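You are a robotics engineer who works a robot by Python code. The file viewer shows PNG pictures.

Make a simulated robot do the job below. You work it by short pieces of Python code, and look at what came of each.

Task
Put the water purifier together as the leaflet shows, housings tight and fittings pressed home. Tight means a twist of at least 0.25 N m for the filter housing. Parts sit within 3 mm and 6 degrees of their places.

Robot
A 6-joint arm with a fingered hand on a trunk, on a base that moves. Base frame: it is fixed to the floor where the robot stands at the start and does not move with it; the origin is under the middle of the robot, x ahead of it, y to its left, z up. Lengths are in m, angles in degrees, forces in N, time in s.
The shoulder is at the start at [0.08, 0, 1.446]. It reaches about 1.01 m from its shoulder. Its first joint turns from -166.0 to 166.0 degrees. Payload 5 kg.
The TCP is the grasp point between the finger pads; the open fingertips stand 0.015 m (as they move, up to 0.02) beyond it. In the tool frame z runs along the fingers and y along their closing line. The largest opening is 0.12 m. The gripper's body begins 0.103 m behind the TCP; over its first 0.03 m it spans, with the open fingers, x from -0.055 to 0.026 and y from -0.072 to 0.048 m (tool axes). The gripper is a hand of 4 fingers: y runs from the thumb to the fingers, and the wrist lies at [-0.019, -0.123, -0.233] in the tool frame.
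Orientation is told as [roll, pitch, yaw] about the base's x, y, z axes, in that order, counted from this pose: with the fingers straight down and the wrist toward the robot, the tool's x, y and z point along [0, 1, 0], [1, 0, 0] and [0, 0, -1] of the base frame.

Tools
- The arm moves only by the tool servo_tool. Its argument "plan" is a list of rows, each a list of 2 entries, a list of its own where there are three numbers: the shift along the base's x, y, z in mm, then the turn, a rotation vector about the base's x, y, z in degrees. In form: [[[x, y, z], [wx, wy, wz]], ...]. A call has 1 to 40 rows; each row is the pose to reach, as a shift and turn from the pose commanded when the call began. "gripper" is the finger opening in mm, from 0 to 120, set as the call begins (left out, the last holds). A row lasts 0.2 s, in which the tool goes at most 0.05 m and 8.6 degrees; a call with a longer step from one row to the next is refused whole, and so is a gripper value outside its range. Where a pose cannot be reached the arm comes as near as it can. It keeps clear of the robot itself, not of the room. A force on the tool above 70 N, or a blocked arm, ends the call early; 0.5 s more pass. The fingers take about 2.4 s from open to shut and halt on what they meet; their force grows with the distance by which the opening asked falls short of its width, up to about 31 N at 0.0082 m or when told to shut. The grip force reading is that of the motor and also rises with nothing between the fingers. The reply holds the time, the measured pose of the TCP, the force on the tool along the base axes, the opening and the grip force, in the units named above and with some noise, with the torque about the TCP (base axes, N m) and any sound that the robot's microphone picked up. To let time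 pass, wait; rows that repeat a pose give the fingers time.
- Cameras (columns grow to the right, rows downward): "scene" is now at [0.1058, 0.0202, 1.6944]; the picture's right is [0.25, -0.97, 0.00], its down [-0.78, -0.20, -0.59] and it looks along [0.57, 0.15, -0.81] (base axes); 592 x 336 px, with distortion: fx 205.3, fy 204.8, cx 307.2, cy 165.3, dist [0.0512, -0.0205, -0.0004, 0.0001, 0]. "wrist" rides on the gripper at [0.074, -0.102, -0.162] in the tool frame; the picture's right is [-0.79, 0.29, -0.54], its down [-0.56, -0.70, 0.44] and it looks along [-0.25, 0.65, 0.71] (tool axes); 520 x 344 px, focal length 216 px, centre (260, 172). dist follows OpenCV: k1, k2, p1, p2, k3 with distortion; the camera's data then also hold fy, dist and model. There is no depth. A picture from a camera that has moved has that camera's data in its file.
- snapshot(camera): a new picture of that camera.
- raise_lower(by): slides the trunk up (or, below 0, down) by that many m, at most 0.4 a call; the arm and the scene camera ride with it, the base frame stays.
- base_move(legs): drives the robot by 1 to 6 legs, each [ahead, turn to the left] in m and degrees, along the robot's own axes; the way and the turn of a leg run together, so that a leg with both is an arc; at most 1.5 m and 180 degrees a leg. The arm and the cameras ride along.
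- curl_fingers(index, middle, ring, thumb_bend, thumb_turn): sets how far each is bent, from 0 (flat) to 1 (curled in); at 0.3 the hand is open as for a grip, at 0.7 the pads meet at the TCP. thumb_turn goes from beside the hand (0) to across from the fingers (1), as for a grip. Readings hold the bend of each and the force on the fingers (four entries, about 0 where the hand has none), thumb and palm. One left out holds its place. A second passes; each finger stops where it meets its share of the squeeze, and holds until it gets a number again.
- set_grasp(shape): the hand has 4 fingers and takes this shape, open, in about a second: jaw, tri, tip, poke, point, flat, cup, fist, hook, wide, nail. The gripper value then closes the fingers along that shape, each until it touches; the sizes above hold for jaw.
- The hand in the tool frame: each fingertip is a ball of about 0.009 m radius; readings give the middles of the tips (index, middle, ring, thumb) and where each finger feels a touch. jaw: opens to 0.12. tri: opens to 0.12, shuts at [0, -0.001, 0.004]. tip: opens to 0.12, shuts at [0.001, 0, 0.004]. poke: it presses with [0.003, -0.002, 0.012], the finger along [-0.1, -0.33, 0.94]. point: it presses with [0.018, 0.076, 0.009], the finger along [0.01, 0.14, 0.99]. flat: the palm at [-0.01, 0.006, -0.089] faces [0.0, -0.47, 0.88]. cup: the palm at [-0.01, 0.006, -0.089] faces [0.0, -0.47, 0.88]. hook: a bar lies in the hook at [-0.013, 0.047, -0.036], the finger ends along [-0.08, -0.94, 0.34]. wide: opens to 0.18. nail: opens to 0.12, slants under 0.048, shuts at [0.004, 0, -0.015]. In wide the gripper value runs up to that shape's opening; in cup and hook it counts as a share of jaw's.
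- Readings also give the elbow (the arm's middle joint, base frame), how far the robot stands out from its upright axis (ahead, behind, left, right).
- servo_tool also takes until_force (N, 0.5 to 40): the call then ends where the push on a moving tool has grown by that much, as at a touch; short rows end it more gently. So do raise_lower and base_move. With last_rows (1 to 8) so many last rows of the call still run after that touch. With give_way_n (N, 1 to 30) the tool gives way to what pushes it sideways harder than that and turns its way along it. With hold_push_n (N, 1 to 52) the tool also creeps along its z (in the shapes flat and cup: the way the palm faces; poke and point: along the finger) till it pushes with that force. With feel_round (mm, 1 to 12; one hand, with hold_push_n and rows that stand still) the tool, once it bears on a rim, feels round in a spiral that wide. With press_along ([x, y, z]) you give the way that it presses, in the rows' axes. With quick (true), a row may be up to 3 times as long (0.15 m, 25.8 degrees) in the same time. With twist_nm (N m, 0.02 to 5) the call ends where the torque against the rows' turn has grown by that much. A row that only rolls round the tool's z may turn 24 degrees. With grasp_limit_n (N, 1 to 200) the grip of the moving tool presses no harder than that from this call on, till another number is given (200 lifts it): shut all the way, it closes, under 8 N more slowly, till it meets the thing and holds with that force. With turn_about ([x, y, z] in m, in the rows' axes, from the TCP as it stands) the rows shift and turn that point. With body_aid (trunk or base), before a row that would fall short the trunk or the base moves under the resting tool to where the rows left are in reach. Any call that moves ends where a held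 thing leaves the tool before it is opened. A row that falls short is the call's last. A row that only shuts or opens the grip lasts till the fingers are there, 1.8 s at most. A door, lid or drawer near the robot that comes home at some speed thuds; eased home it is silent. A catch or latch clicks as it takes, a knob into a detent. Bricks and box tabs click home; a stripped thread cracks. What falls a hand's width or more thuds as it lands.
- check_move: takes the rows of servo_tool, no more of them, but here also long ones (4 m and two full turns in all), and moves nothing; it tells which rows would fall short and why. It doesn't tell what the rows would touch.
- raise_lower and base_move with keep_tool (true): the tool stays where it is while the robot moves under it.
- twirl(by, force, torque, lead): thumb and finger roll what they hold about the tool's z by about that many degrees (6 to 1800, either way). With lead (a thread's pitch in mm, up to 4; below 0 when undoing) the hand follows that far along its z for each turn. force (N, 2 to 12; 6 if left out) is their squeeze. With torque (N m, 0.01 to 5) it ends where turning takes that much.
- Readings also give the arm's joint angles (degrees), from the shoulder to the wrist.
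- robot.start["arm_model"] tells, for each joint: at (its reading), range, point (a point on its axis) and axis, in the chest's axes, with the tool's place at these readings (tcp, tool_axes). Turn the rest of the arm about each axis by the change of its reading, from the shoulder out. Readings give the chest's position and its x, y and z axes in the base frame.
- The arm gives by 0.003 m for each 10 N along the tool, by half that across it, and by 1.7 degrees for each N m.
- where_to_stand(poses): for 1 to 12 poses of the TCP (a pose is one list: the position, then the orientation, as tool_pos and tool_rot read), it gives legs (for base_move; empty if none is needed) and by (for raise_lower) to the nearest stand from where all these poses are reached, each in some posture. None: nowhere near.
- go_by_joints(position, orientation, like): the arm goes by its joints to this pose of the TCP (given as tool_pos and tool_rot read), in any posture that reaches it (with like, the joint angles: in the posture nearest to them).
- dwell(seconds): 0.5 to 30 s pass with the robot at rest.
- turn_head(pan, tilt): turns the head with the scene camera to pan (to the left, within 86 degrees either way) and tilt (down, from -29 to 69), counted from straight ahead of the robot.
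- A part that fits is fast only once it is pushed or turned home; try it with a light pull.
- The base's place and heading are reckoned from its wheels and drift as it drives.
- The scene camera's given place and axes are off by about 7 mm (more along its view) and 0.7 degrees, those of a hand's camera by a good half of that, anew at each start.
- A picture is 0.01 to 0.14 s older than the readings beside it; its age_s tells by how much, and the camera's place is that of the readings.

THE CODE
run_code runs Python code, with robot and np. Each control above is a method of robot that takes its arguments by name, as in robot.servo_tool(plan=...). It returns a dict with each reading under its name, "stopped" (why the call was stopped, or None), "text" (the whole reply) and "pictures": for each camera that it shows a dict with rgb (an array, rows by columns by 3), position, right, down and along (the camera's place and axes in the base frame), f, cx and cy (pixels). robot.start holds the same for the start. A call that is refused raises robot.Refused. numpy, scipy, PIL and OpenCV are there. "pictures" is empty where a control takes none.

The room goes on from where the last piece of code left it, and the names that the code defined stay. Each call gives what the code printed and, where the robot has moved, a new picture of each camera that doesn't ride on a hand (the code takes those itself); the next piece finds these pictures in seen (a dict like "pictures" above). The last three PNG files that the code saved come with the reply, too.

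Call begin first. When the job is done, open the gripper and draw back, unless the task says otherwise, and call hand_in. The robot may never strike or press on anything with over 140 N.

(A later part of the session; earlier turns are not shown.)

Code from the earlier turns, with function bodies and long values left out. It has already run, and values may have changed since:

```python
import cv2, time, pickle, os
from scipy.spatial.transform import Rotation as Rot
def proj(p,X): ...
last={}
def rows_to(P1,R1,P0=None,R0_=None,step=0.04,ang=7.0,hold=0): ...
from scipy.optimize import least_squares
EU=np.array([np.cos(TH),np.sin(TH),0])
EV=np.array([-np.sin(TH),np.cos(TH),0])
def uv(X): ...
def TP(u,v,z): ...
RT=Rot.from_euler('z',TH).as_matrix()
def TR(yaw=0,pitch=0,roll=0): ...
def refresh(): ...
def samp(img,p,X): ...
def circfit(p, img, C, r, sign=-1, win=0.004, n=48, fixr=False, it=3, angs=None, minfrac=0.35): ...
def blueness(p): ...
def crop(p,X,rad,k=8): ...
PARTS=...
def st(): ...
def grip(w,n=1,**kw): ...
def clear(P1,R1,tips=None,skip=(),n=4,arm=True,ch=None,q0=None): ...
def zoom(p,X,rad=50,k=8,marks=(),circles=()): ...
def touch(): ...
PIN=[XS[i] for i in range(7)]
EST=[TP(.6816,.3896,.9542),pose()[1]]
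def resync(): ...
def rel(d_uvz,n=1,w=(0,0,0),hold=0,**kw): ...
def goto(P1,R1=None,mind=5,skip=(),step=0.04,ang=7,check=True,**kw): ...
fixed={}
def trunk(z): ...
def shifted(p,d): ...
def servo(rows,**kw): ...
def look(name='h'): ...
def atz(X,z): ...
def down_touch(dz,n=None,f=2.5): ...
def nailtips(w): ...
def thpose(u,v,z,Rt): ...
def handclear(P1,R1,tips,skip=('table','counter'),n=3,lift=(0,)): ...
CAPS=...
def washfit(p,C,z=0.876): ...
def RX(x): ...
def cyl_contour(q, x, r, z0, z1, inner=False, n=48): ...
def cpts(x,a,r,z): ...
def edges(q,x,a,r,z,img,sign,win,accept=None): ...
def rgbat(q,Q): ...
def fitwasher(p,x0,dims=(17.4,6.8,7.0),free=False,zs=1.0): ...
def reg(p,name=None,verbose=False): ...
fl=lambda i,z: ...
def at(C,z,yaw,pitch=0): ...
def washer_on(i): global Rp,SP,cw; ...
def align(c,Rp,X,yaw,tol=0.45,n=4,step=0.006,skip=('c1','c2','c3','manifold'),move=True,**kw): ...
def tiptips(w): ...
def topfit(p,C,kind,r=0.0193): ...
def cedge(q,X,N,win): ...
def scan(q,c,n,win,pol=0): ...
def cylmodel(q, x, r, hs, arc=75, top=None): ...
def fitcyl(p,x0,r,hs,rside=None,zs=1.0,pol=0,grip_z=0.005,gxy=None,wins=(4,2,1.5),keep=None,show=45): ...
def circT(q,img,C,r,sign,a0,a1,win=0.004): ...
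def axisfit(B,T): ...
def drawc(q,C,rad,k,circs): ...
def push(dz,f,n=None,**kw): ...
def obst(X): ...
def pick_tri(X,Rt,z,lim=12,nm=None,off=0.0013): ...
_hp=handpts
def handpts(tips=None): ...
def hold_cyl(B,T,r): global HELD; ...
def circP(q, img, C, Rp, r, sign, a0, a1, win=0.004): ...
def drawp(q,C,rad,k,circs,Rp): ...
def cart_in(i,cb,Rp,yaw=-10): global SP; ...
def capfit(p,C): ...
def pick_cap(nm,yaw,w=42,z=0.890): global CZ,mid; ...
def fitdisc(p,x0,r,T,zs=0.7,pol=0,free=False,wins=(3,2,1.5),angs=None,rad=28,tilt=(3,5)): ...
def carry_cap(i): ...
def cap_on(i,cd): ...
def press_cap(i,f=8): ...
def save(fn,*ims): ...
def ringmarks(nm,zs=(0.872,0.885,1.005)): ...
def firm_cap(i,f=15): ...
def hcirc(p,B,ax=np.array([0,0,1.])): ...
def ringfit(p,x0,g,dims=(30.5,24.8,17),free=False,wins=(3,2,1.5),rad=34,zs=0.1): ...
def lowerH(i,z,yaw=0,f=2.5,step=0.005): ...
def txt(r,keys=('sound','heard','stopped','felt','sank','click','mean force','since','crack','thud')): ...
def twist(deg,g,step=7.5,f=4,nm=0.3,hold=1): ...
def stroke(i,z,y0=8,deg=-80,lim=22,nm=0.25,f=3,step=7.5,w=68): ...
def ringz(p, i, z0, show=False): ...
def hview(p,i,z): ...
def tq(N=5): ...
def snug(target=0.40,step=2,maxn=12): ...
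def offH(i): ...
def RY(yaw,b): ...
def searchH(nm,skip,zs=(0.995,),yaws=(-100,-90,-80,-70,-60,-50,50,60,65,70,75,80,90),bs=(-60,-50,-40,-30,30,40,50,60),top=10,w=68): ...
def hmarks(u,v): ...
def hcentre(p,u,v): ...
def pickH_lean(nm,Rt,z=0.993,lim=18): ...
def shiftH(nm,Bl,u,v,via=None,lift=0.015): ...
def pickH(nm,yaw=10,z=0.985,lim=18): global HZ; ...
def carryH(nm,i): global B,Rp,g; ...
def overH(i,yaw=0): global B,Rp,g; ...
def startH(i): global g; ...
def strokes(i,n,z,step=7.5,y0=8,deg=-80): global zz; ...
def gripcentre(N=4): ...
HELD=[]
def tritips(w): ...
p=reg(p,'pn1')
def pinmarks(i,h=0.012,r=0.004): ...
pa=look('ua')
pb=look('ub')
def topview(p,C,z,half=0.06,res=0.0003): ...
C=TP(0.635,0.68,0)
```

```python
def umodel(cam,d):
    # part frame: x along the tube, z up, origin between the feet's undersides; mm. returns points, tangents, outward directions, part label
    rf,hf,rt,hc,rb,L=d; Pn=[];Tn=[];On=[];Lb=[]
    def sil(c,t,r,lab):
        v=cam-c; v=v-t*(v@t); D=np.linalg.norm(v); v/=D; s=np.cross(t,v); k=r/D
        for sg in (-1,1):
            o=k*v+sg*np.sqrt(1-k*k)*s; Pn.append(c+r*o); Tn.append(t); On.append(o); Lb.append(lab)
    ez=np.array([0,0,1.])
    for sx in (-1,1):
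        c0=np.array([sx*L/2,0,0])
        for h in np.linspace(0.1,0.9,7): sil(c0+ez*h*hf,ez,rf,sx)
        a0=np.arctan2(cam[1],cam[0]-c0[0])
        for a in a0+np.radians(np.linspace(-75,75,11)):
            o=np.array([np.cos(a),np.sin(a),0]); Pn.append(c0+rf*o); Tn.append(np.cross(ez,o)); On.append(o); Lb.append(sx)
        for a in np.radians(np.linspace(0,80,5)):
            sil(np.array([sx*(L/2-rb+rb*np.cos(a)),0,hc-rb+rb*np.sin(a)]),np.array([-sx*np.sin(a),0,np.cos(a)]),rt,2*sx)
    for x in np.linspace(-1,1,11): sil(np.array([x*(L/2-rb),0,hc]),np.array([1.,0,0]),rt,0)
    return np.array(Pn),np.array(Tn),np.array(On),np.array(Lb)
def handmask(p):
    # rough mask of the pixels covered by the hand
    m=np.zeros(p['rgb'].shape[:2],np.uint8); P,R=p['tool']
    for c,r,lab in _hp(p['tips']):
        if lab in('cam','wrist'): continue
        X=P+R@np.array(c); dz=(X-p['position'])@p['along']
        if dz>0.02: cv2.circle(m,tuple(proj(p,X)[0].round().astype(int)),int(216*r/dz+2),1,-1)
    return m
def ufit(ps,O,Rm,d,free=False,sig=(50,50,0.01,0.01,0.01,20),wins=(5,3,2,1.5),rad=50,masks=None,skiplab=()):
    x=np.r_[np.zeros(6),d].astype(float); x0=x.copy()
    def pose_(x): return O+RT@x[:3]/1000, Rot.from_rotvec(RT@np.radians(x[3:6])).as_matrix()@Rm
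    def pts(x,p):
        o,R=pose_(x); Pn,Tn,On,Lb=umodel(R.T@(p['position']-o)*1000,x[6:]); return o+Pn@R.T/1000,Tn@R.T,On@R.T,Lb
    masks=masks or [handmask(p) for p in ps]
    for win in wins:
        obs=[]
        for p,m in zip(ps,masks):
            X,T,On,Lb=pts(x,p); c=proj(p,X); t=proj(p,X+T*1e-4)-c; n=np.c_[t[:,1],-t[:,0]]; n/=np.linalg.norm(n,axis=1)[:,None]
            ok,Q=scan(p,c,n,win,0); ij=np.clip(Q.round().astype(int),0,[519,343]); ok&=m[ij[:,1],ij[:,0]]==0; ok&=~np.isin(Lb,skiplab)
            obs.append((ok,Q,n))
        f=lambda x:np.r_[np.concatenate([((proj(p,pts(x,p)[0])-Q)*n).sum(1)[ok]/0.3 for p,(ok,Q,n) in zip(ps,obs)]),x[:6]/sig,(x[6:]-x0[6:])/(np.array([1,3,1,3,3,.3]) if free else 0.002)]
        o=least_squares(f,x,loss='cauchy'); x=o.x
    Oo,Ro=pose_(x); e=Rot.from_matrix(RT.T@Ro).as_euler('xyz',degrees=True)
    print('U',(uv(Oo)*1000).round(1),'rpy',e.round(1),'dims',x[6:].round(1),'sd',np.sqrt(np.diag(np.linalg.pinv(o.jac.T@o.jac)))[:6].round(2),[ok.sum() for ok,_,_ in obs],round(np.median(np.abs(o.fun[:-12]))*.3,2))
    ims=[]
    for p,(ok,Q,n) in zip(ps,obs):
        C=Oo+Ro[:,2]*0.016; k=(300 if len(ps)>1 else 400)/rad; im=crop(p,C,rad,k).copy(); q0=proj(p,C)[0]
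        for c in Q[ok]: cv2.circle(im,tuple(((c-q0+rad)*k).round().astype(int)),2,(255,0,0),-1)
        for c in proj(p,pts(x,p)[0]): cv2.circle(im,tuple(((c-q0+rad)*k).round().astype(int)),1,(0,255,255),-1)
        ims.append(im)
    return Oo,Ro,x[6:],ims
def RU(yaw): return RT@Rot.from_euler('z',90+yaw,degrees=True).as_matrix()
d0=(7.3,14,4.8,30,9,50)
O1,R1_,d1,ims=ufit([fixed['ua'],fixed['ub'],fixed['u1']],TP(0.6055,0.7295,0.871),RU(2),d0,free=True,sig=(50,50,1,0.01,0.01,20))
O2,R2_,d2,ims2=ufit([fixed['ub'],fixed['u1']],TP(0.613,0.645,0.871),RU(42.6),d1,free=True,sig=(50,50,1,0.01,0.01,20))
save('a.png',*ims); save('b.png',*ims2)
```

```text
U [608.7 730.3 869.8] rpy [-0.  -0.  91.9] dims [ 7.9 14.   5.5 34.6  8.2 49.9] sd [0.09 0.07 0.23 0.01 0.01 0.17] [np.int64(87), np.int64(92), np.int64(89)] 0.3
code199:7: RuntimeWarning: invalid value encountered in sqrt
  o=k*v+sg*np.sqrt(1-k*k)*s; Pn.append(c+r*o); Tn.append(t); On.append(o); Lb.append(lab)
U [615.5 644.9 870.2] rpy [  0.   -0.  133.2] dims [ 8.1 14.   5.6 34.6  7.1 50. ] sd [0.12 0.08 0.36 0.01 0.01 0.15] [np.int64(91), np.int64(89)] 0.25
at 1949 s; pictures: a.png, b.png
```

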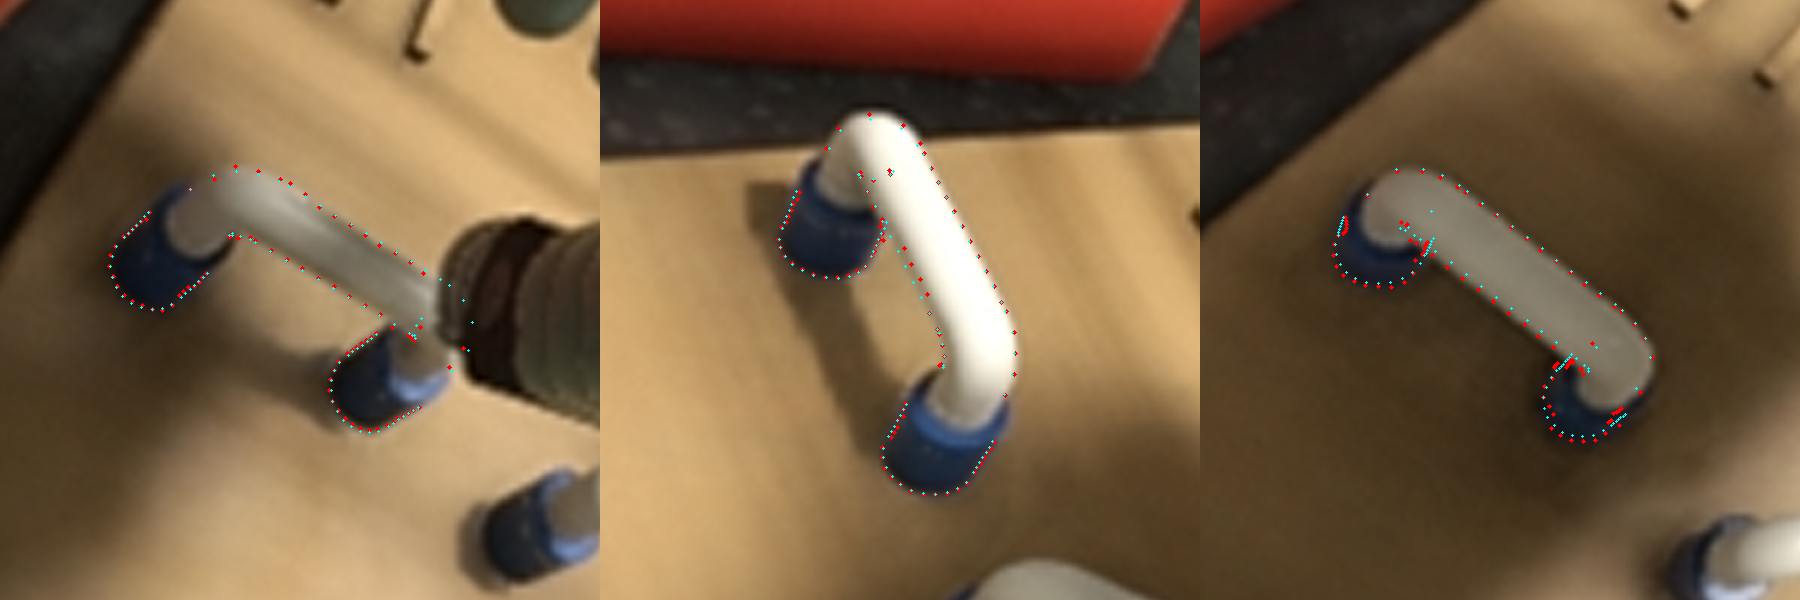

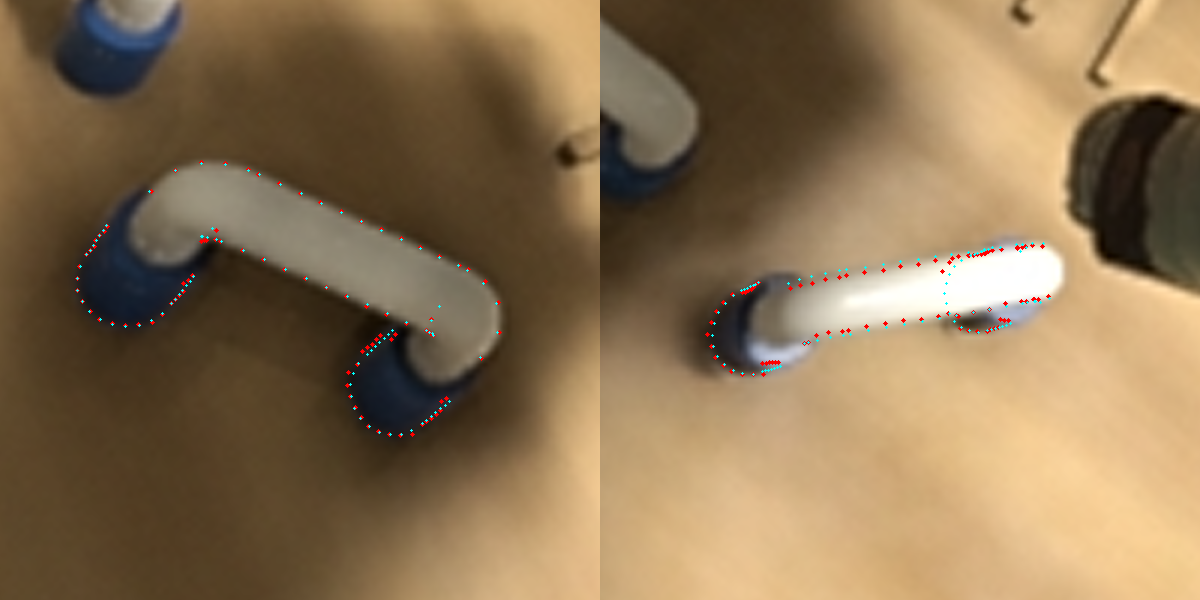

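```python
UD=(8.0,17,5.5,34.6,7.6,50)
for k in ('u1a','u1b','u1m','u2a','u2b','u2m'): PARTS.pop(k)
def ucaps(nm,O,R):
    o=uv(O); ex=uv(R[:,0]); CAPS[nm]=(tuple(o+ex*.02+[0,0,.036]),tuple(o-ex*.02+[0,0,.036]),0.006)
    for s,n in ((1,'a'),(-1,'b')): CAPS[nm+n]=(tuple(o+ex*.025*s),tuple(o+ex*.025*s+[0,0,.03]),0.008)
ucaps('U1',O1,R1_); ucaps('U2',O2,R2_)
def pickU(nm,O,Ru,lim=10):
    yaw=Rot.from_matrix(RT.T@Ru).as_euler('xyz',degrees=True)[2]-90; Rt=TR(yaw,-12); sk=[nm,nm+'a',nm+'b']
    grip(26); refresh(); T=np.array(last['fingertips']); m=np.array([0,((T[0,1]+T[1,1])/2+T[3,1])/2,0.0043]); print(m)
    tgt=lambda O:atz(O,0.905)-Rt@m
    print(clear(tgt(O),Rt,skip=sk))
    goto(tgt(O)+[0,0,0.03],Rt,step=0.02,skip=sk); p=look(); O,Ru,_,ims=ufit([p],atz(O,0.870),Ru,UD,wins=(4,2,1.5))
    r=servo(rows_to(tgt(O),Rt,EST[0],EST[1],step=0.004,hold=1),until_force=2); refresh(); st(); assert not r['stopped']
    for k in range(3):
        p=look(); O,Ru,_,ims=ufit([p],atz(O,0.870),Ru,UD,wins=(3,2,1.5)); d=uv(tgt(O)-EST[0])*1000; print(d.round(1))
        if np.hypot(d[0],d[1])<0.8 or k==2: break
        rel((d[0],d[1],0),1,hold=1); refresh()
    grip(0,1,grasp_limit_n=lim); refresh(); st(); print(last['fingertips'],touch())
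    p=look(); O,Ru,_,im2=ufit([p],O,Ru,UD,sig=(3,3,0.3,3,1,3),wins=(3,2,1.5))
    P,R=p['tool']; save('a.png',ims[0],im2[0]); return R.T@(O-P),R.T@Ru
Oh,Rh=pickU('U2',O2,R2_)
```

```text
[ 0.     -0.0009  0.0043]
([(18, 'table', 'thumb'), (25, 'U1b', 'f0'), (25, 'tapH', 'wrist'), (30, 'tapV', 'palm')], array([-14.,   8.,   0., 106.,   8., -66., -10.]))
U [616.1 644.7 870. ] rpy [ -0.   -0.  133.9] dims [ 8.  17.   5.5 34.6  7.6 50. ] sd [0.15 0.09 0.01 0.01 0.01 0.28] [np.int64(64)] 0.28
t 1954.5 uvz [614.8 647.2 910.3] r/p/yaw [ -0.2 -11.9  43.2] F [ 0.3 -0.1 -0.2] T [0.02 0.01 0.  ] w 0.0259 g 0.1 ff [0.0, 0.0, 0.0, 0.0, 0.0, 0.0] 
U [615.  643.2 870. ] rpy [ -0.  -0. 131.] dims [ 8.  17.   5.5 34.6  7.6 50. ] sd [0.17 0.16 0.01 0.01 0.01 0.63] [np.int64(47)] 0.17
[-0.3 -2.8 -0.8]
U [614.2 643.1 870. ] rpy [ -0.   -0.  130.4] dims [ 8.  17.   5.5 34.6  7.6 50. ] sd [0.15 0.15 0.01 0.01 0.01 0.59] [np.int64(49)] 0.2
[-0.7  0.  -0.3]
t 1957.6 uvz [615.1 643.1 908.9] r/p/yaw [ -0.2 -11.9  43.2] F [-0.2 -0.1 -0.1] T [0.03 0.02 0.01] w 0.0082 g 9.9 ff [5.0, 4.0, 0.1, 0.1, 9.0, 0.0] 
[[0.012, 0.011, 0.005], [-0.0121, 0.0133, 0.0038], [-0.0324, -0.0062, -0.0771], [0.0004, -0.0135, 0.004]] ['touch: [[0.0106, 0.0045, 0.005], [-0.0123, 0.0058, 0.003], -, [0.0006, -0.0055, 0.0038]]']
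U [614.9 642.5 870. ] rpy [  0.8   1.1 135. ] dims [ 8.  17.   5.5 34.6  7.6 50. ] sd [0.26 0.13 0.29 0.45 0.45 0.36] [np.int64(53)] 0.13
at 1958 s; pictures: scene, a.png
```

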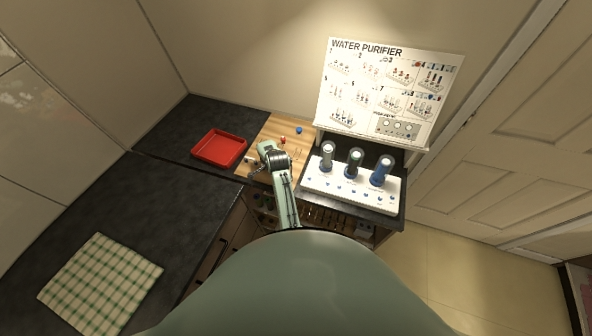

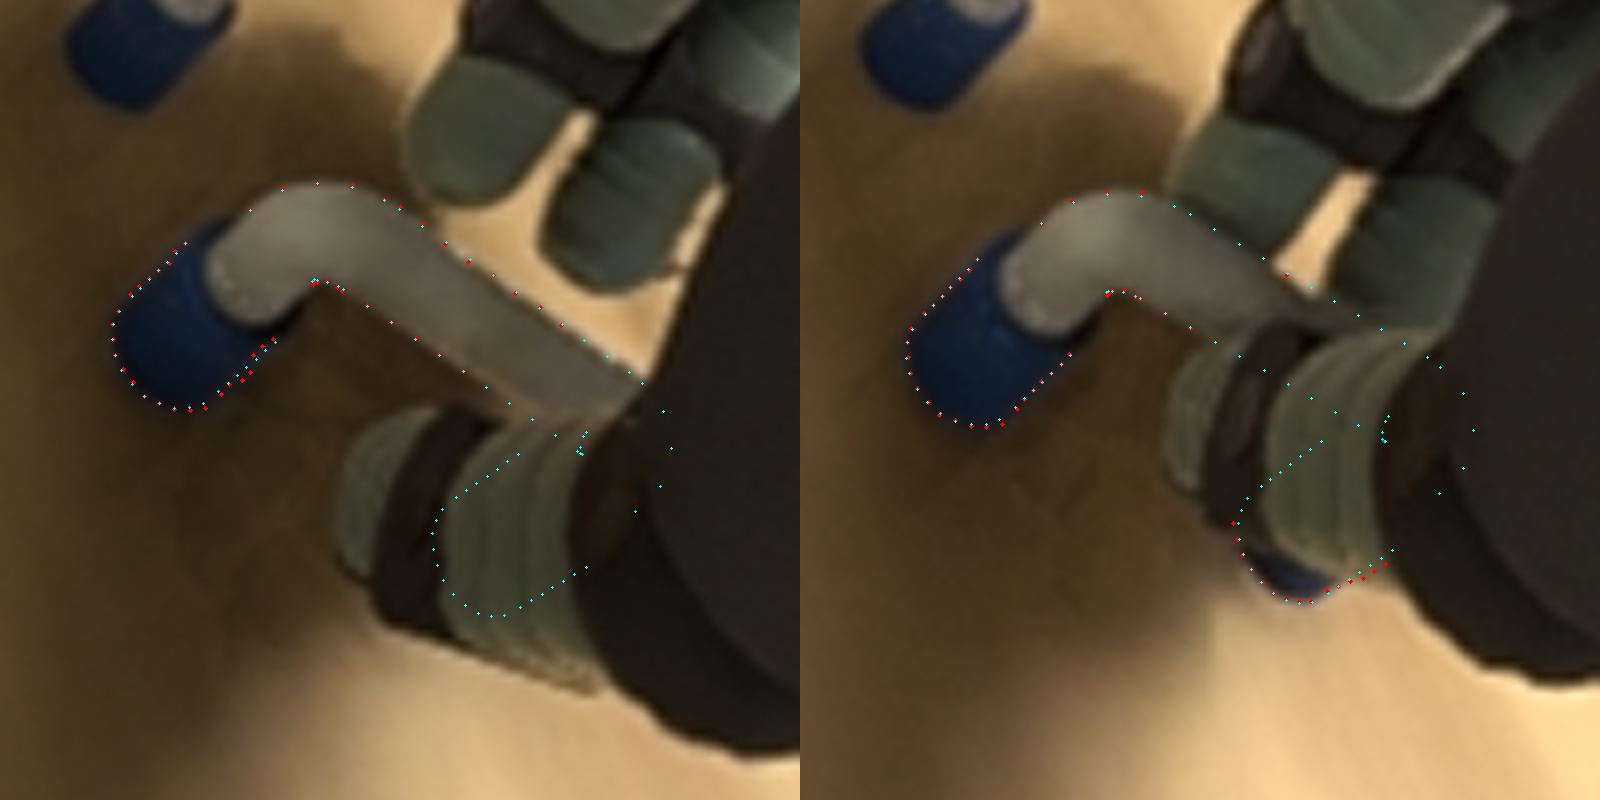

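```python
def inhandU(p,Oh,Rh,sig=(2,2,0.4,3,1.5,2),wins=(3,2,1.5)):
    P,R=p['tool']; O,Ru,_,im=ufit([p],P+R@Oh,R@Rh,UD,sig=sig,wins=wins)
    Oh2,Rh2=R.T@(O-P),R.T@Ru; print('  in hand',(Oh2*1000).round(1),'bar centre',((Oh2+Rh2[:,2]*.0346)*1000).round(1),'x',Rh2[:,0].round(3),'z',Rh2[:,2].round(3)); return Oh2,Rh2,im[0]
def upose(Oh,Rh,X,yaw=1.45):
    Rt=RU(yaw)@Rh.T; return X-Rt@Oh,Rt
def carryU(nm,a,b):
    global Oh,Rh,HELD
    for k in (nm,nm+'a',nm+'b'): CAPS.pop(k)
    rel((0,0,25),4,hold=1); refresh(); st(); p=look(); Oh,Rh,im1=inhandU(p,Oh,Rh)
    HELD=[(Oh+Rh@np.array([s*.025,0,.008]),0.009,'held') for s in (-1,1)]
    goto(atz(EST[0],1.0),step=0.03); trunk(1.45)
    goto(TP(0.62,0.62,1.075),TR(5,-12),step=0.03)
    M=(PIN[a]+PIN[b])/2; v=uv(M)[1]
    goto(TP(0.595,0.42,1.075),TR(1.45,-12),step=0.03)
    goto(TP(0.59,v,1.03),TR(1.45,-12),step=0.03); trunk(1.39)
    goto(*upose(Oh,Rh,atz(M,0.945)+TP(-0.004,0,0)),step=0.02)
    p=reg(look()); Oh,Rh,im=inhandU(p,Oh,Rh); save('a.png',im1,im)
carryU('U2',3,4)
```

```text
t 1959.3 uvz [616.1 644.5 936.2] r/p/yaw [ -0.2 -11.9  43.2] F [-0.2  0.6 -0.2] T [ 0.01  0.01 -0.02] w 0.0082 g 10.3 ff [5.0, 4.0, 0.0, 0.0, 8.9, 0.1] 
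U [616.  643.4 895.8] rpy [  1.2   1.3 134.8] dims [ 8.  17.   5.5 34.6  7.6 50. ] sd [0.31 0.13 0.37 0.37 0.43 0.32] [np.int64(53)] 0.12
  in hand [-0.5 -8.4 38.8] bar centre [ 0.2 -0.6  5.1] x [ 0.999 -0.03   0.013] z [ 0.019  0.226 -0.974]
U [598.4 223.4 943.2] rpy [-1.3 -0.8 91.3] dims [ 8.  17.   5.5 34.6  7.6 50. ] sd [0.33 0.22 0.43 0.42 0.4  0.34] [np.int64(53)] 0.1
  in hand [-0.4 -7.4 39.2] bar centre [-0.2 -0.4  5.3] x [ 1.    -0.025 -0.   ] z [ 0.005  0.201 -0.98 ]
at 1973 s; pictures: scene, a.png
```

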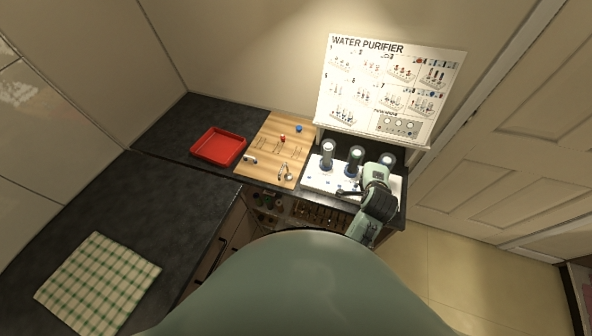

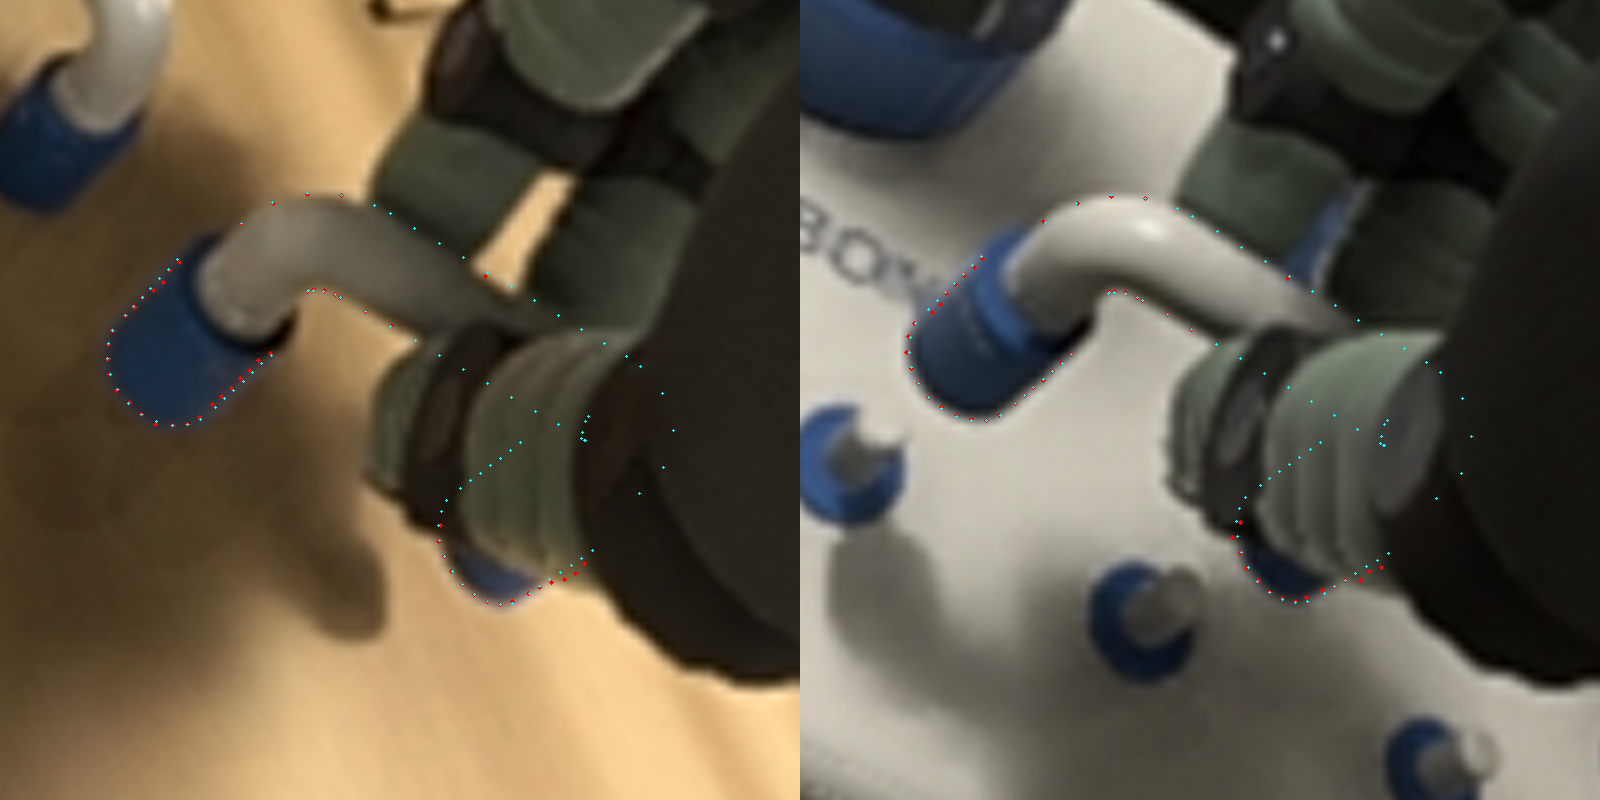

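```python
def pinabs(p,z=0.9047,ids=range(7)):
    b=blueness(p);out={}
    for i in ids:
        o=circfit(p,b,atz(PIN[i],z),0.0088,win=0.004)
        if o is None: continue
        o=circfit(p,b,o[0],0.0088,win=0.002)
        if o is not None and o[2]<0.25 and o[3]>0.55 and 0.008<o[1]<0.0097: out[i]=((uv(o[0])*1000)[:2].round(1),round(o[1]*1000,1))
    return out
print(pinabs(p)); print(pinabs(fixed['pn1'])); print(pinabs(fixed['bb1']))
for n in ('k3','k4','k5','e3'): print(n,uv(fixed[n]['position']).round(2),pinabs(fixed[n]))
```

```text
{0: (array([598.6, 438.4]), np.float64(8.6)), 1: (array([600.4, 358.4]), np.float64(8.6)), 4: (array([603.6, 199.4]), np.float64(8.3)), 5: (array([604.8, 145. ]), np.float64(8.4)), 6: (array([625.3, 101. ]), np.float64(8.2))}
{0: (array([598.6, 438.4]), np.float64(8.6)), 1: (array([600.4, 358.4]), np.float64(8.6)), 4: (array([603.6, 199.4]), np.float64(8.3)), 5: (array([604.8, 145. ]), np.float64(8.4)), 6: (array([625.3, 101. ]), np.float64(8.2))}
{0: (array([599.6, 437.9]), np.float64(8.8)), 1: (array([601.5, 357.2]), np.float64(8.8)), 2: (array([602.6, 307.2]), np.float64(8.6)), 3: (array([603.6, 247.6]), np.float64(8.4)), 5: (array([606.2, 142.9]), np.float64(8.3))}
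k3 [0.56 0.25 1.3 ] {0: (array([598.2, 438.5]), np.float64(8.5)), 1: (array([600.2, 358.6]), np.float64(8.7)), 2: (array([601.5, 308.6]), np.float64(8.8)), 3: (array([603. , 248.2]), np.float64(8.6)), 4: (array([604.3, 198. ]), np.float64(8.6)), 5: (array([605.4, 143.1]), np.float64(8.5))}
k4 [0.61 0.41 1.29] {0: (array([598.5, 438.2]), np.float64(8.6)), 1: (array([600.3, 358.2]), np.float64(8.6)), 2: (array([601.5, 308.3]), np.float64(8.6)), 3: (array([603.1, 248.7]), np.float64(8.4)), 4: (array([604.2, 198.7]), np.float64(8.6)), 5: (array([605.3, 144.2]), np.float64(8.6))}
k5 [0.55 0.37 1.28] {0: (array([598.3, 439.1]), np.float64(8.7)), 1: (array([600.2, 358.5]), np.float64(8.7)), 2: (array([601.6, 308.1]), np.float64(8.7)), 3: (array([602.8, 248.2]), np.float64(8.7))}
e3 [0.7  0.69 1.23] {}
at 1973 s; pictures: none, as the robot has not moved
```

```python
PIN0=[x.copy() for x in PIN]
for i,(u,v) in enumerate([(598.3,438.5),(600.2,358.4),(601.5,308.4),(603.0,248.3),(604.3,198.3),(605.6,143.3)]): PIN[i]=TP(u/1000,v/1000,0.9047)
PIN[6]=TP(0.6268,0.0988,0.9047)
def reg3(p,ids=range(6),X=None,verbose=True,zs=1.0):
    b=blueness(p); obs=[]
    for i in ids:
        o=circfit(p,b,PIN[i],0.0087,win=0.004)
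        if o is None: continue
        o=circfit(p,b,o[0],0.0087,win=0.002)
        if o is not None and o[2]<0.2 and o[3]>0.6 and 0.008<o[1]<0.0095: obs.append((i,proj(p,o[0])[0]))
    if not obs: print('no pins'); return p
    X=p['tool'][0] if X is None else X
    sg=np.array([0.12+0.0015*np.linalg.norm((PIN[i]-X)[:2])*1000 for i,_ in obs])
    f=lambda x:np.r_[np.concatenate([(proj(p,PIN[i]+x/1000)[0]-q)/s for (i,q),s in zip(obs,sg)]),x[2]/zs]
    o=least_squares(f,np.zeros(3),loss='soft_l1'); d=o.x/1000
    if verbose: print('  reg',[i for i,_ in obs],(uv(d)*1000).round(1),'res',round(float(np.abs(o.fun[:-1]*np.repeat(sg,2)).max()),2))
    EST[0]=EST[0]-d; return shifted(p,d)
def alignU(a,b,z,n=4,tol=0.4,move=True):
    global Oh,Rh
    M=atz((PIN[a]+PIN[b])/2,z)
    if move: goto(*upose(Oh,Rh,M),step=0.006,skip=['manifold'])
    for k in range(n):
        p=reg3(look()); O2_,R2,im=inhandU(p,Oh,Rh,sig=(2,2,0.3,3,1,2),wins=(2,1.5)); 
        Oh=(Oh+O2_)/2; Rh=Rot.from_matrix([Rh,R2]).mean().as_matrix(); P,R=p['tool']
        d=uv(P+R@Oh-M)*1000; e=Rot.from_matrix(RT.T@R@Rh).as_euler('xyz',degrees=True)-[0,0,91.45]; print(' off',d.round(2),e.round(1))
        if (np.hypot(d[0],d[1])<tol and abs(e[2])<0.6) or k==n-1: break
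        gk=0.9 if np.hypot(d[0],d[1])>2 else 0.65
        rel((-gk*d[0],-gk*d[1],0),1,w=(0,0,-e[2]*0.8 if abs(e[2])>0.4 else 0),hold=1); refresh()
    return p
p=alignU(3,4,0.9215); st()
def uview(p,a,b):
    P,R=p['tool']; M=(PIN[a]+PIN[b])/2
    return zoom(p,M+[0,0,.015],45,9,[],[(PIN[a],.0087),(PIN[b],.0087)]+[(P+R@(Oh+Rh[:,0]*s*.025),.008) for s in (-1,1)])
save('a.png',uview(p,3,4))
```

```text
reg [1, 2, 3] [ 0.3 -0.7  0.5] res 0.22
U [604.9 224.2 922.3] rpy [ 0.3  0.1 91.8] dims [ 8.  17.   5.5 34.6  7.6 50. ] sd [0.25 0.17 0.29 0.43 0.42 0.41] [np.int64(51)] 0.08
  in hand [-0.2 -7.7 39.1] bar centre [ 0.  -0.4  5.3] x [ 0.999 -0.033 -0.001] z [ 0.005  0.212 -0.977]
 off [1.45 0.82 0.82] [-0.   0.1  0.1]
  reg [1, 2, 3, 5] [ 0.8 -0.3 -0.2] res 0.39
U [603.5 223.6 922.2] rpy [ 0.1 -0.2 91.7] dims [ 8.  17.   5.5 34.6  7.6 50. ] sd [0.27 0.16 0.31 0.41 0.38 0.42] [np.int64(52)] 0.1
  in hand [-0.1 -7.6 39.2] bar centre [-0.1 -0.4  5.4] x [ 1.    -0.031 -0.007] z [-0.     0.209 -0.978]
 off [-0.09  0.19  0.76] [-0.  -0.1  0.2]
t 1976.2 uvz [604.  223.2 961.6] r/p/yaw [  0.2 -12.1  -0.1] F [ 0.  -0.2 -0.2] T [-0.01 -0.01  0.01] w 0.0085 g 10.0 ff [5.0, 3.9, 0.1, 0.0, 8.8, 0.0]
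at 1976 s; pictures: scene, a.png
```

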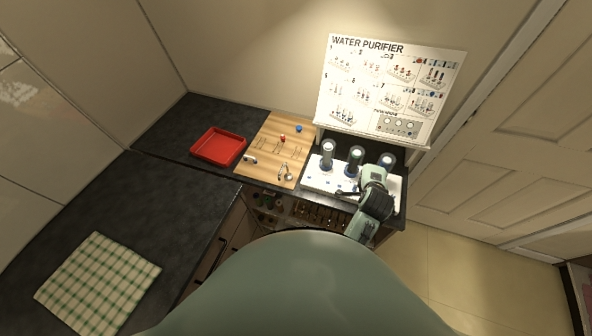

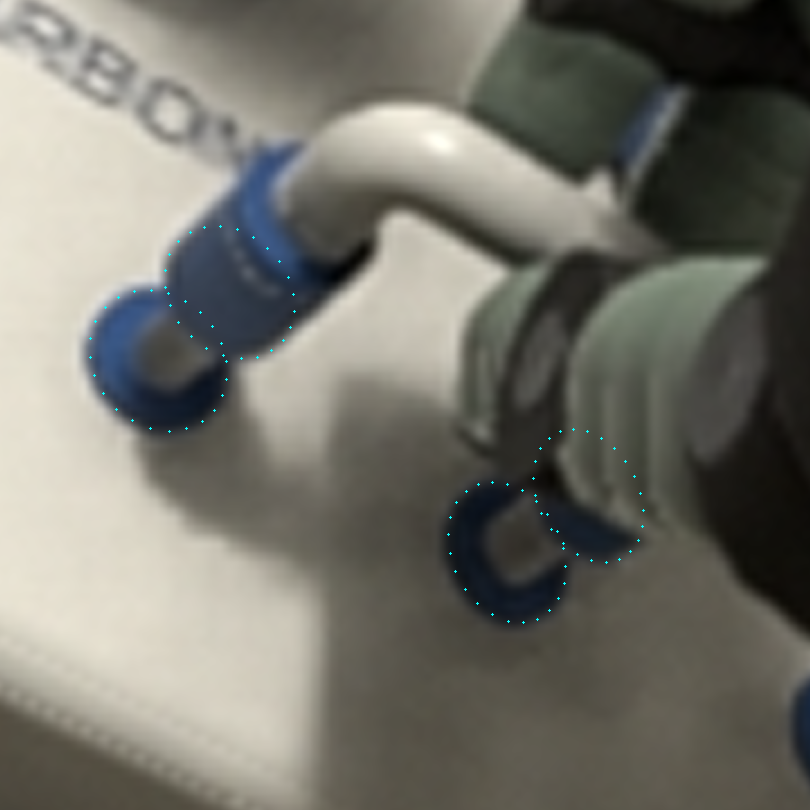

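```python
def ustate(a,b,sig=(2,2,1.0,4,3,2)):
    global Oh,Rh
    p=reg3(look()); Oh,Rh,im=inhandU(p,Oh,Rh,sig=sig,wins=(2.5,1.5)); P,R=p['tool']
    print(' feet vs ports',[(uv(P+R@(Oh+Rh[:,0]*s*.025)-PIN[k])*1000).round(1) for s,k in ((1,a),(-1,b))]); return p
r=down_touch(20,14,f=3); txt(r)
p=ustate(3,4); save('a.png',uview(p,3,4))
```

```text
t 1980.0 uvz [603.9 222.7 945.6] r/p/yaw [  0.2 -12.1  -0.1] F [-2.3  1.2  0.6] T [-0.02  0.    0.  ] w 0.0085 g 10.0 ff [4.3, 3.2, 0.0, 0.0, 10.0, 0.0] 
['touch: [[0.0116, 0.0043, 0.0041], [-0.0121, 0.0054, 0.0039], -, [-0.0002, -0.0062, 0.0044]]']
['heard: snap', "stopped in row 14: the force on the tool changed by as much as was asked; the commanded pose now lies on the row's line, as far along as the tool got"]
  reg [1, 2] [ 1.3 -1.1  0.1] res 0.11
U [601.  224.4 905.3] rpy [ 3.9 -1.4 92.2] dims [ 8.  17.   5.5 34.6  7.6 50. ] sd [0.53 0.34 0.78 0.46 0.53 0.38] [np.int64(52)] 0.1
  in hand [ 0.7 -9.9 39.2] bar centre [ 0.  -0.4  6. ] x [ 0.999 -0.034 -0.029] z [-0.019  0.275 -0.961]
 feet vs ports [array([-3. ,  1. ,  1.3]), array([-2.4,  1.1,  0. ])]
at 1980 s; pictures: scene, a.png
```

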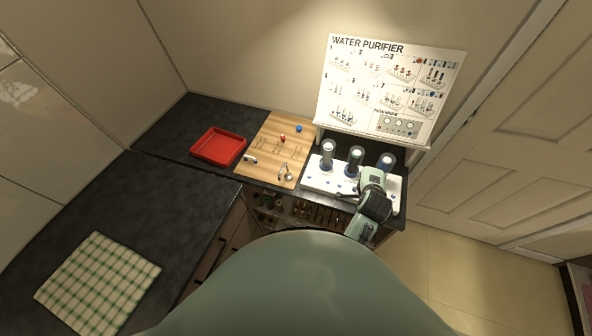

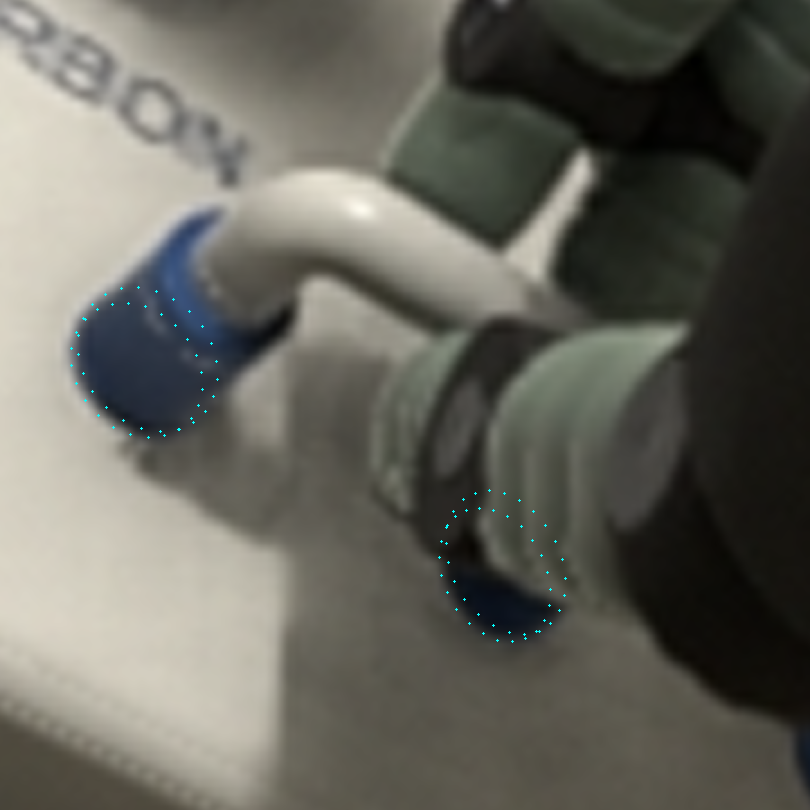

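```python
def press_pull(f=8,pull=2.5):
    r=servo([[[0,0,0],[0,0,0]]]*8,hold_push_n=f,press_along=[0,0,-1]); txt(r); refresh(); st(); z0=EST[0][2]
    r=servo([[[0,0,0],[0,0,0]]]*4,hold_push_n=1,press_along=[0,0,-1]); refresh(); st()
    r=rel((0,0,4),8,until_force=pull+1); txt(r); refresh(); st()
    r=servo([[[0,0,0],[0,0,0]]]*6,hold_push_n=3,press_along=[0,0,-1]); txt(r); refresh(); st()
press_pull()
r=grip(26); txt(r); resync(); HELD=[]
rel((-4,0,35),4,hold=1); refresh()
goto(TP(0.585,0.19,1.0),TR(1.45,-12),step=0.02); p=reg3(look('uf2'))
M=(PIN[3]+PIN[4])/2
O,Ru,_,im=ufit([p],M,RU(1.45),UD,sig=(3,3,3,3,3,3),wins=(2,1.5),skiplab=())
print(uv(O-M)*1000); save('a.png',im[0],p['rgb'])
```

```text
['mean force: [-2.61, 2.61, 6.77]']
t 1982.3 uvz [603.6 223.5 944.8] r/p/yaw [  0.2 -12.2  -0.1] F [-3.2  0.6  7.3] T [-0.01 -0.    0.03] w 0.009 g 10.6 ff [5.1, 4.2, 0.0, 0.1, 11.1, 0.0] 
t 1983.8 uvz [603.  222.  946.2] r/p/yaw [  0.2 -11.9  -0.1] F [-1.6  1.6  0.8] T [-0.01 -0.    0.03] w 0.0089 g 9.7 ff [4.2, 3.3, 0.0, 0.1, 10.3, 0.1] 
["stopped in row 5: the force on the tool changed by as much as was asked; the commanded pose now lies on the row's line, as far along as the tool got"]
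t 1985.9 uvz [602.9 222.  946.4] r/p/yaw [  0.3 -11.7  -0.1] F [-1.3  1.  -0.3] T [ 0.04 -0.01  0.  ] w 0.009 g 9.7 ff [4.5, 3.4, 0.1, 0.0, 9.1, 0.0] 
['mean force: [-1.48, 2.94, 2.29]']
t 1987.8 uvz [603.2 221.8 945.9] r/p/yaw [  0.3 -11.8  -0.1] F [-3.5  2.3  3.1] T [ 0.03 -0.02  0.02] w 0.0091 g 9.4 ff [4.4, 3.4, 0.0, 0.0, 10.4, 0.0] 
['mean force: [-0.21, 0.48, 0.35]']
  reg [1, 2] [ 1.6 -0.7 -0. ] res 0.11
U [601.9 223.7 904.2] rpy [ 3.5 -1.6 92.2] dims [ 8.  17.   5.5 34.6  7.6 50. ] sd [0.44 0.18 0.73 0.74 0.44 0.55] [np.int64(92)] 0.15
[-1.7775  0.3552 -0.5072]
at 1994 s; pictures: scene, a.png
```

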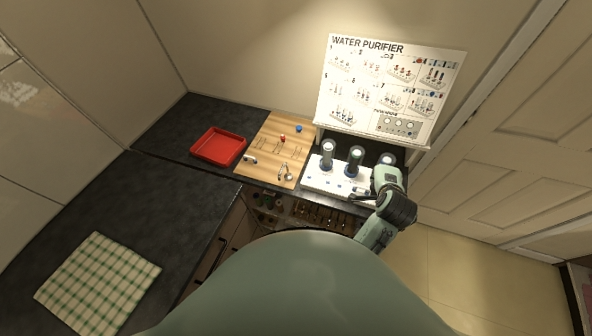

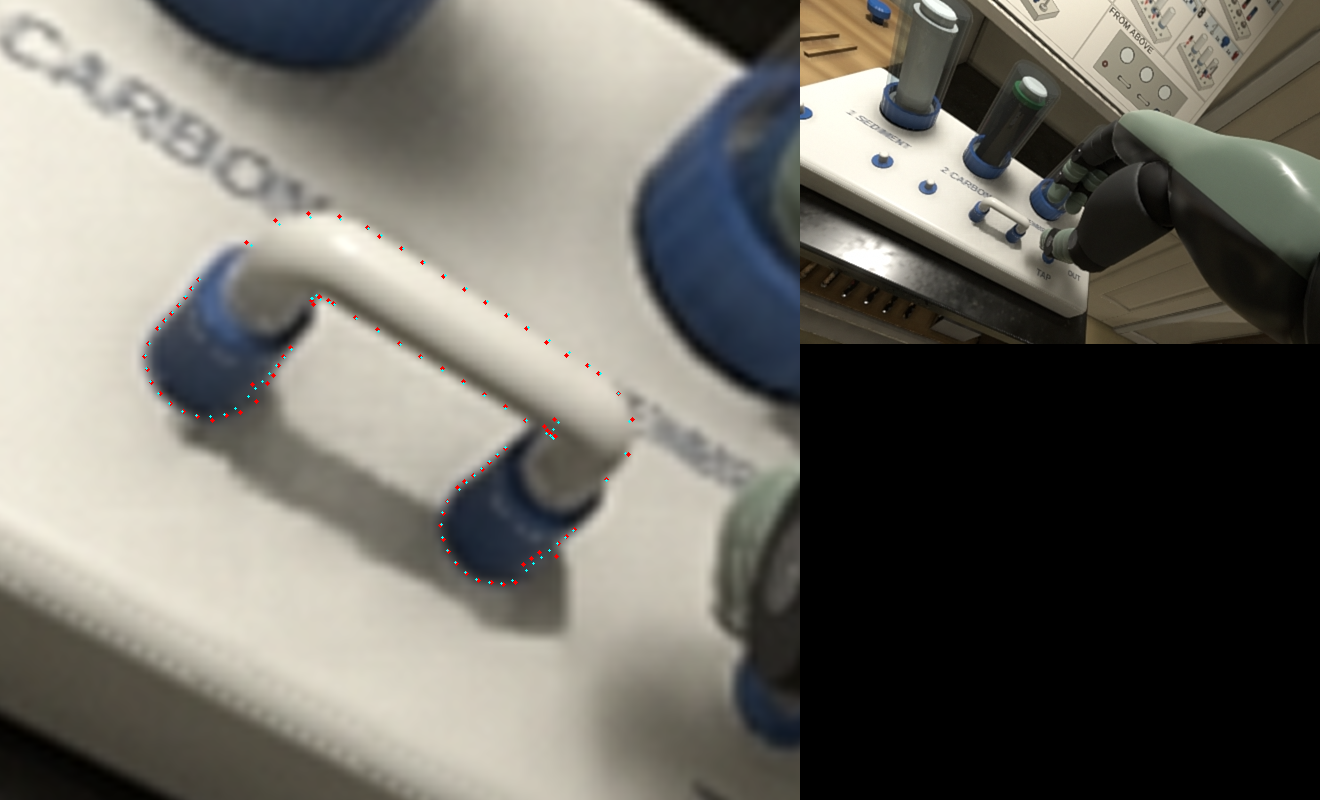

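```python
O,Ru,_,im=ufit([p],M,RU(1.45),UD,sig=(0.3,0.3,3,3,0.3,3),wins=(2,1.5),skiplab=(-1,1)); print(uv(O-M)*1000)
ucaps('V2',M,RU(1.45))
goto(TP(0.59,0.22,1.02),TR(1.45,-12),step=0.03); trunk(1.45)
goto(TP(0.595,0.38,1.075),TR(1.45,-12),step=0.035)
goto(TP(0.62,0.68,1.07),TR(2,-12),step=0.04); trunk(1.40)
goto(TP(0.607,0.728,0.98),TR(2,-12),step=0.03)
Oh,Rh=pickU('U1',O1,R1_)
```

```text
U [603.7 223.3 904.6] rpy [ 0.   0.  91.1] dims [ 8.  17.   5.5 34.6  7.6 50. ] sd [0.29 0.28 0.46 0.79 0.3  0.71] [np.int64(42)] 0.2
[ 0.0391 -0.0082 -0.1383]
[ 0.     -0.0008  0.0043]
([(20, 'table', 'thumb'), (48, 'tray', 'f0'), (77, 'counter', 'thumb'), (125, 'red', 'f2')], array([-36.,  20.,   0.,  89., -38., -78.,  51.]))
U [609.  730.2 870. ] rpy [-0.  -0.  91.9] dims [ 8.  17.   5.5 34.6  7.6 50. ] sd [0.11 0.1  0.01 0.01 0.01 0.26] [np.int64(67)] 0.2
t 2010.6 uvz [608.8 729.7 909.3] r/p/yaw [  0.1 -11.9   1.8] F [ 0.  -0.  -0.1] T [0.01 0.03 0.03] w 0.0268 g 0.1 ff [0.0, 0.0, 0.1, 0.0, 0.1, 0.1] 
U [607.8 729.6 870. ] rpy [-0.  -0.  89.7] dims [ 8.  17.   5.5 34.6  7.6 50. ] sd [0.2  0.11 0.01 0.01 0.01 0.63] [np.int64(49)] 0.19
[-1.  -0.2 -0.1]
U [608.2 729.4 870. ] rpy [-0.  -0.  89.8] dims [ 8.  17.   5.5 34.6  7.6 50. ] sd [0.26 0.1  0.01 0.01 0.01 0.78] [np.int64(49)] 0.2
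[-0.3  0.2 -0.6]
t 2013.8 uvz [609.  728.9 910.3] r/p/yaw [  0.1 -11.9   1.8] F [-0.1  0.2  0.2] T [-0.01 -0.02 -0.03] w 0.0098 g 9.6 ff [3.6, 3.7, 0.1, 0.1, 7.3, 0.1] 
[[0.0107, 0.0133, 0.0052], [-0.0114, 0.0133, 0.0036], [-0.0335, -0.0067, -0.0765], [0.0, -0.0131, 0.003]] ['touch: [[0.0107, 0.0065, 0.0041], [-0.0118, 0.0064, 0.0044], -, [0.0005, -0.0057, 0.0044]]']
U [608.  729.2 870.1] rpy [ 2.1  0.  91.2] dims [ 8.  17.   5.5 34.6  7.6 50. ] sd [0.29 0.18 0.38 0.46 0.48 0.37] [np.int64(54)] 0.11
at 2014 s; pictures: scene, a.png
```

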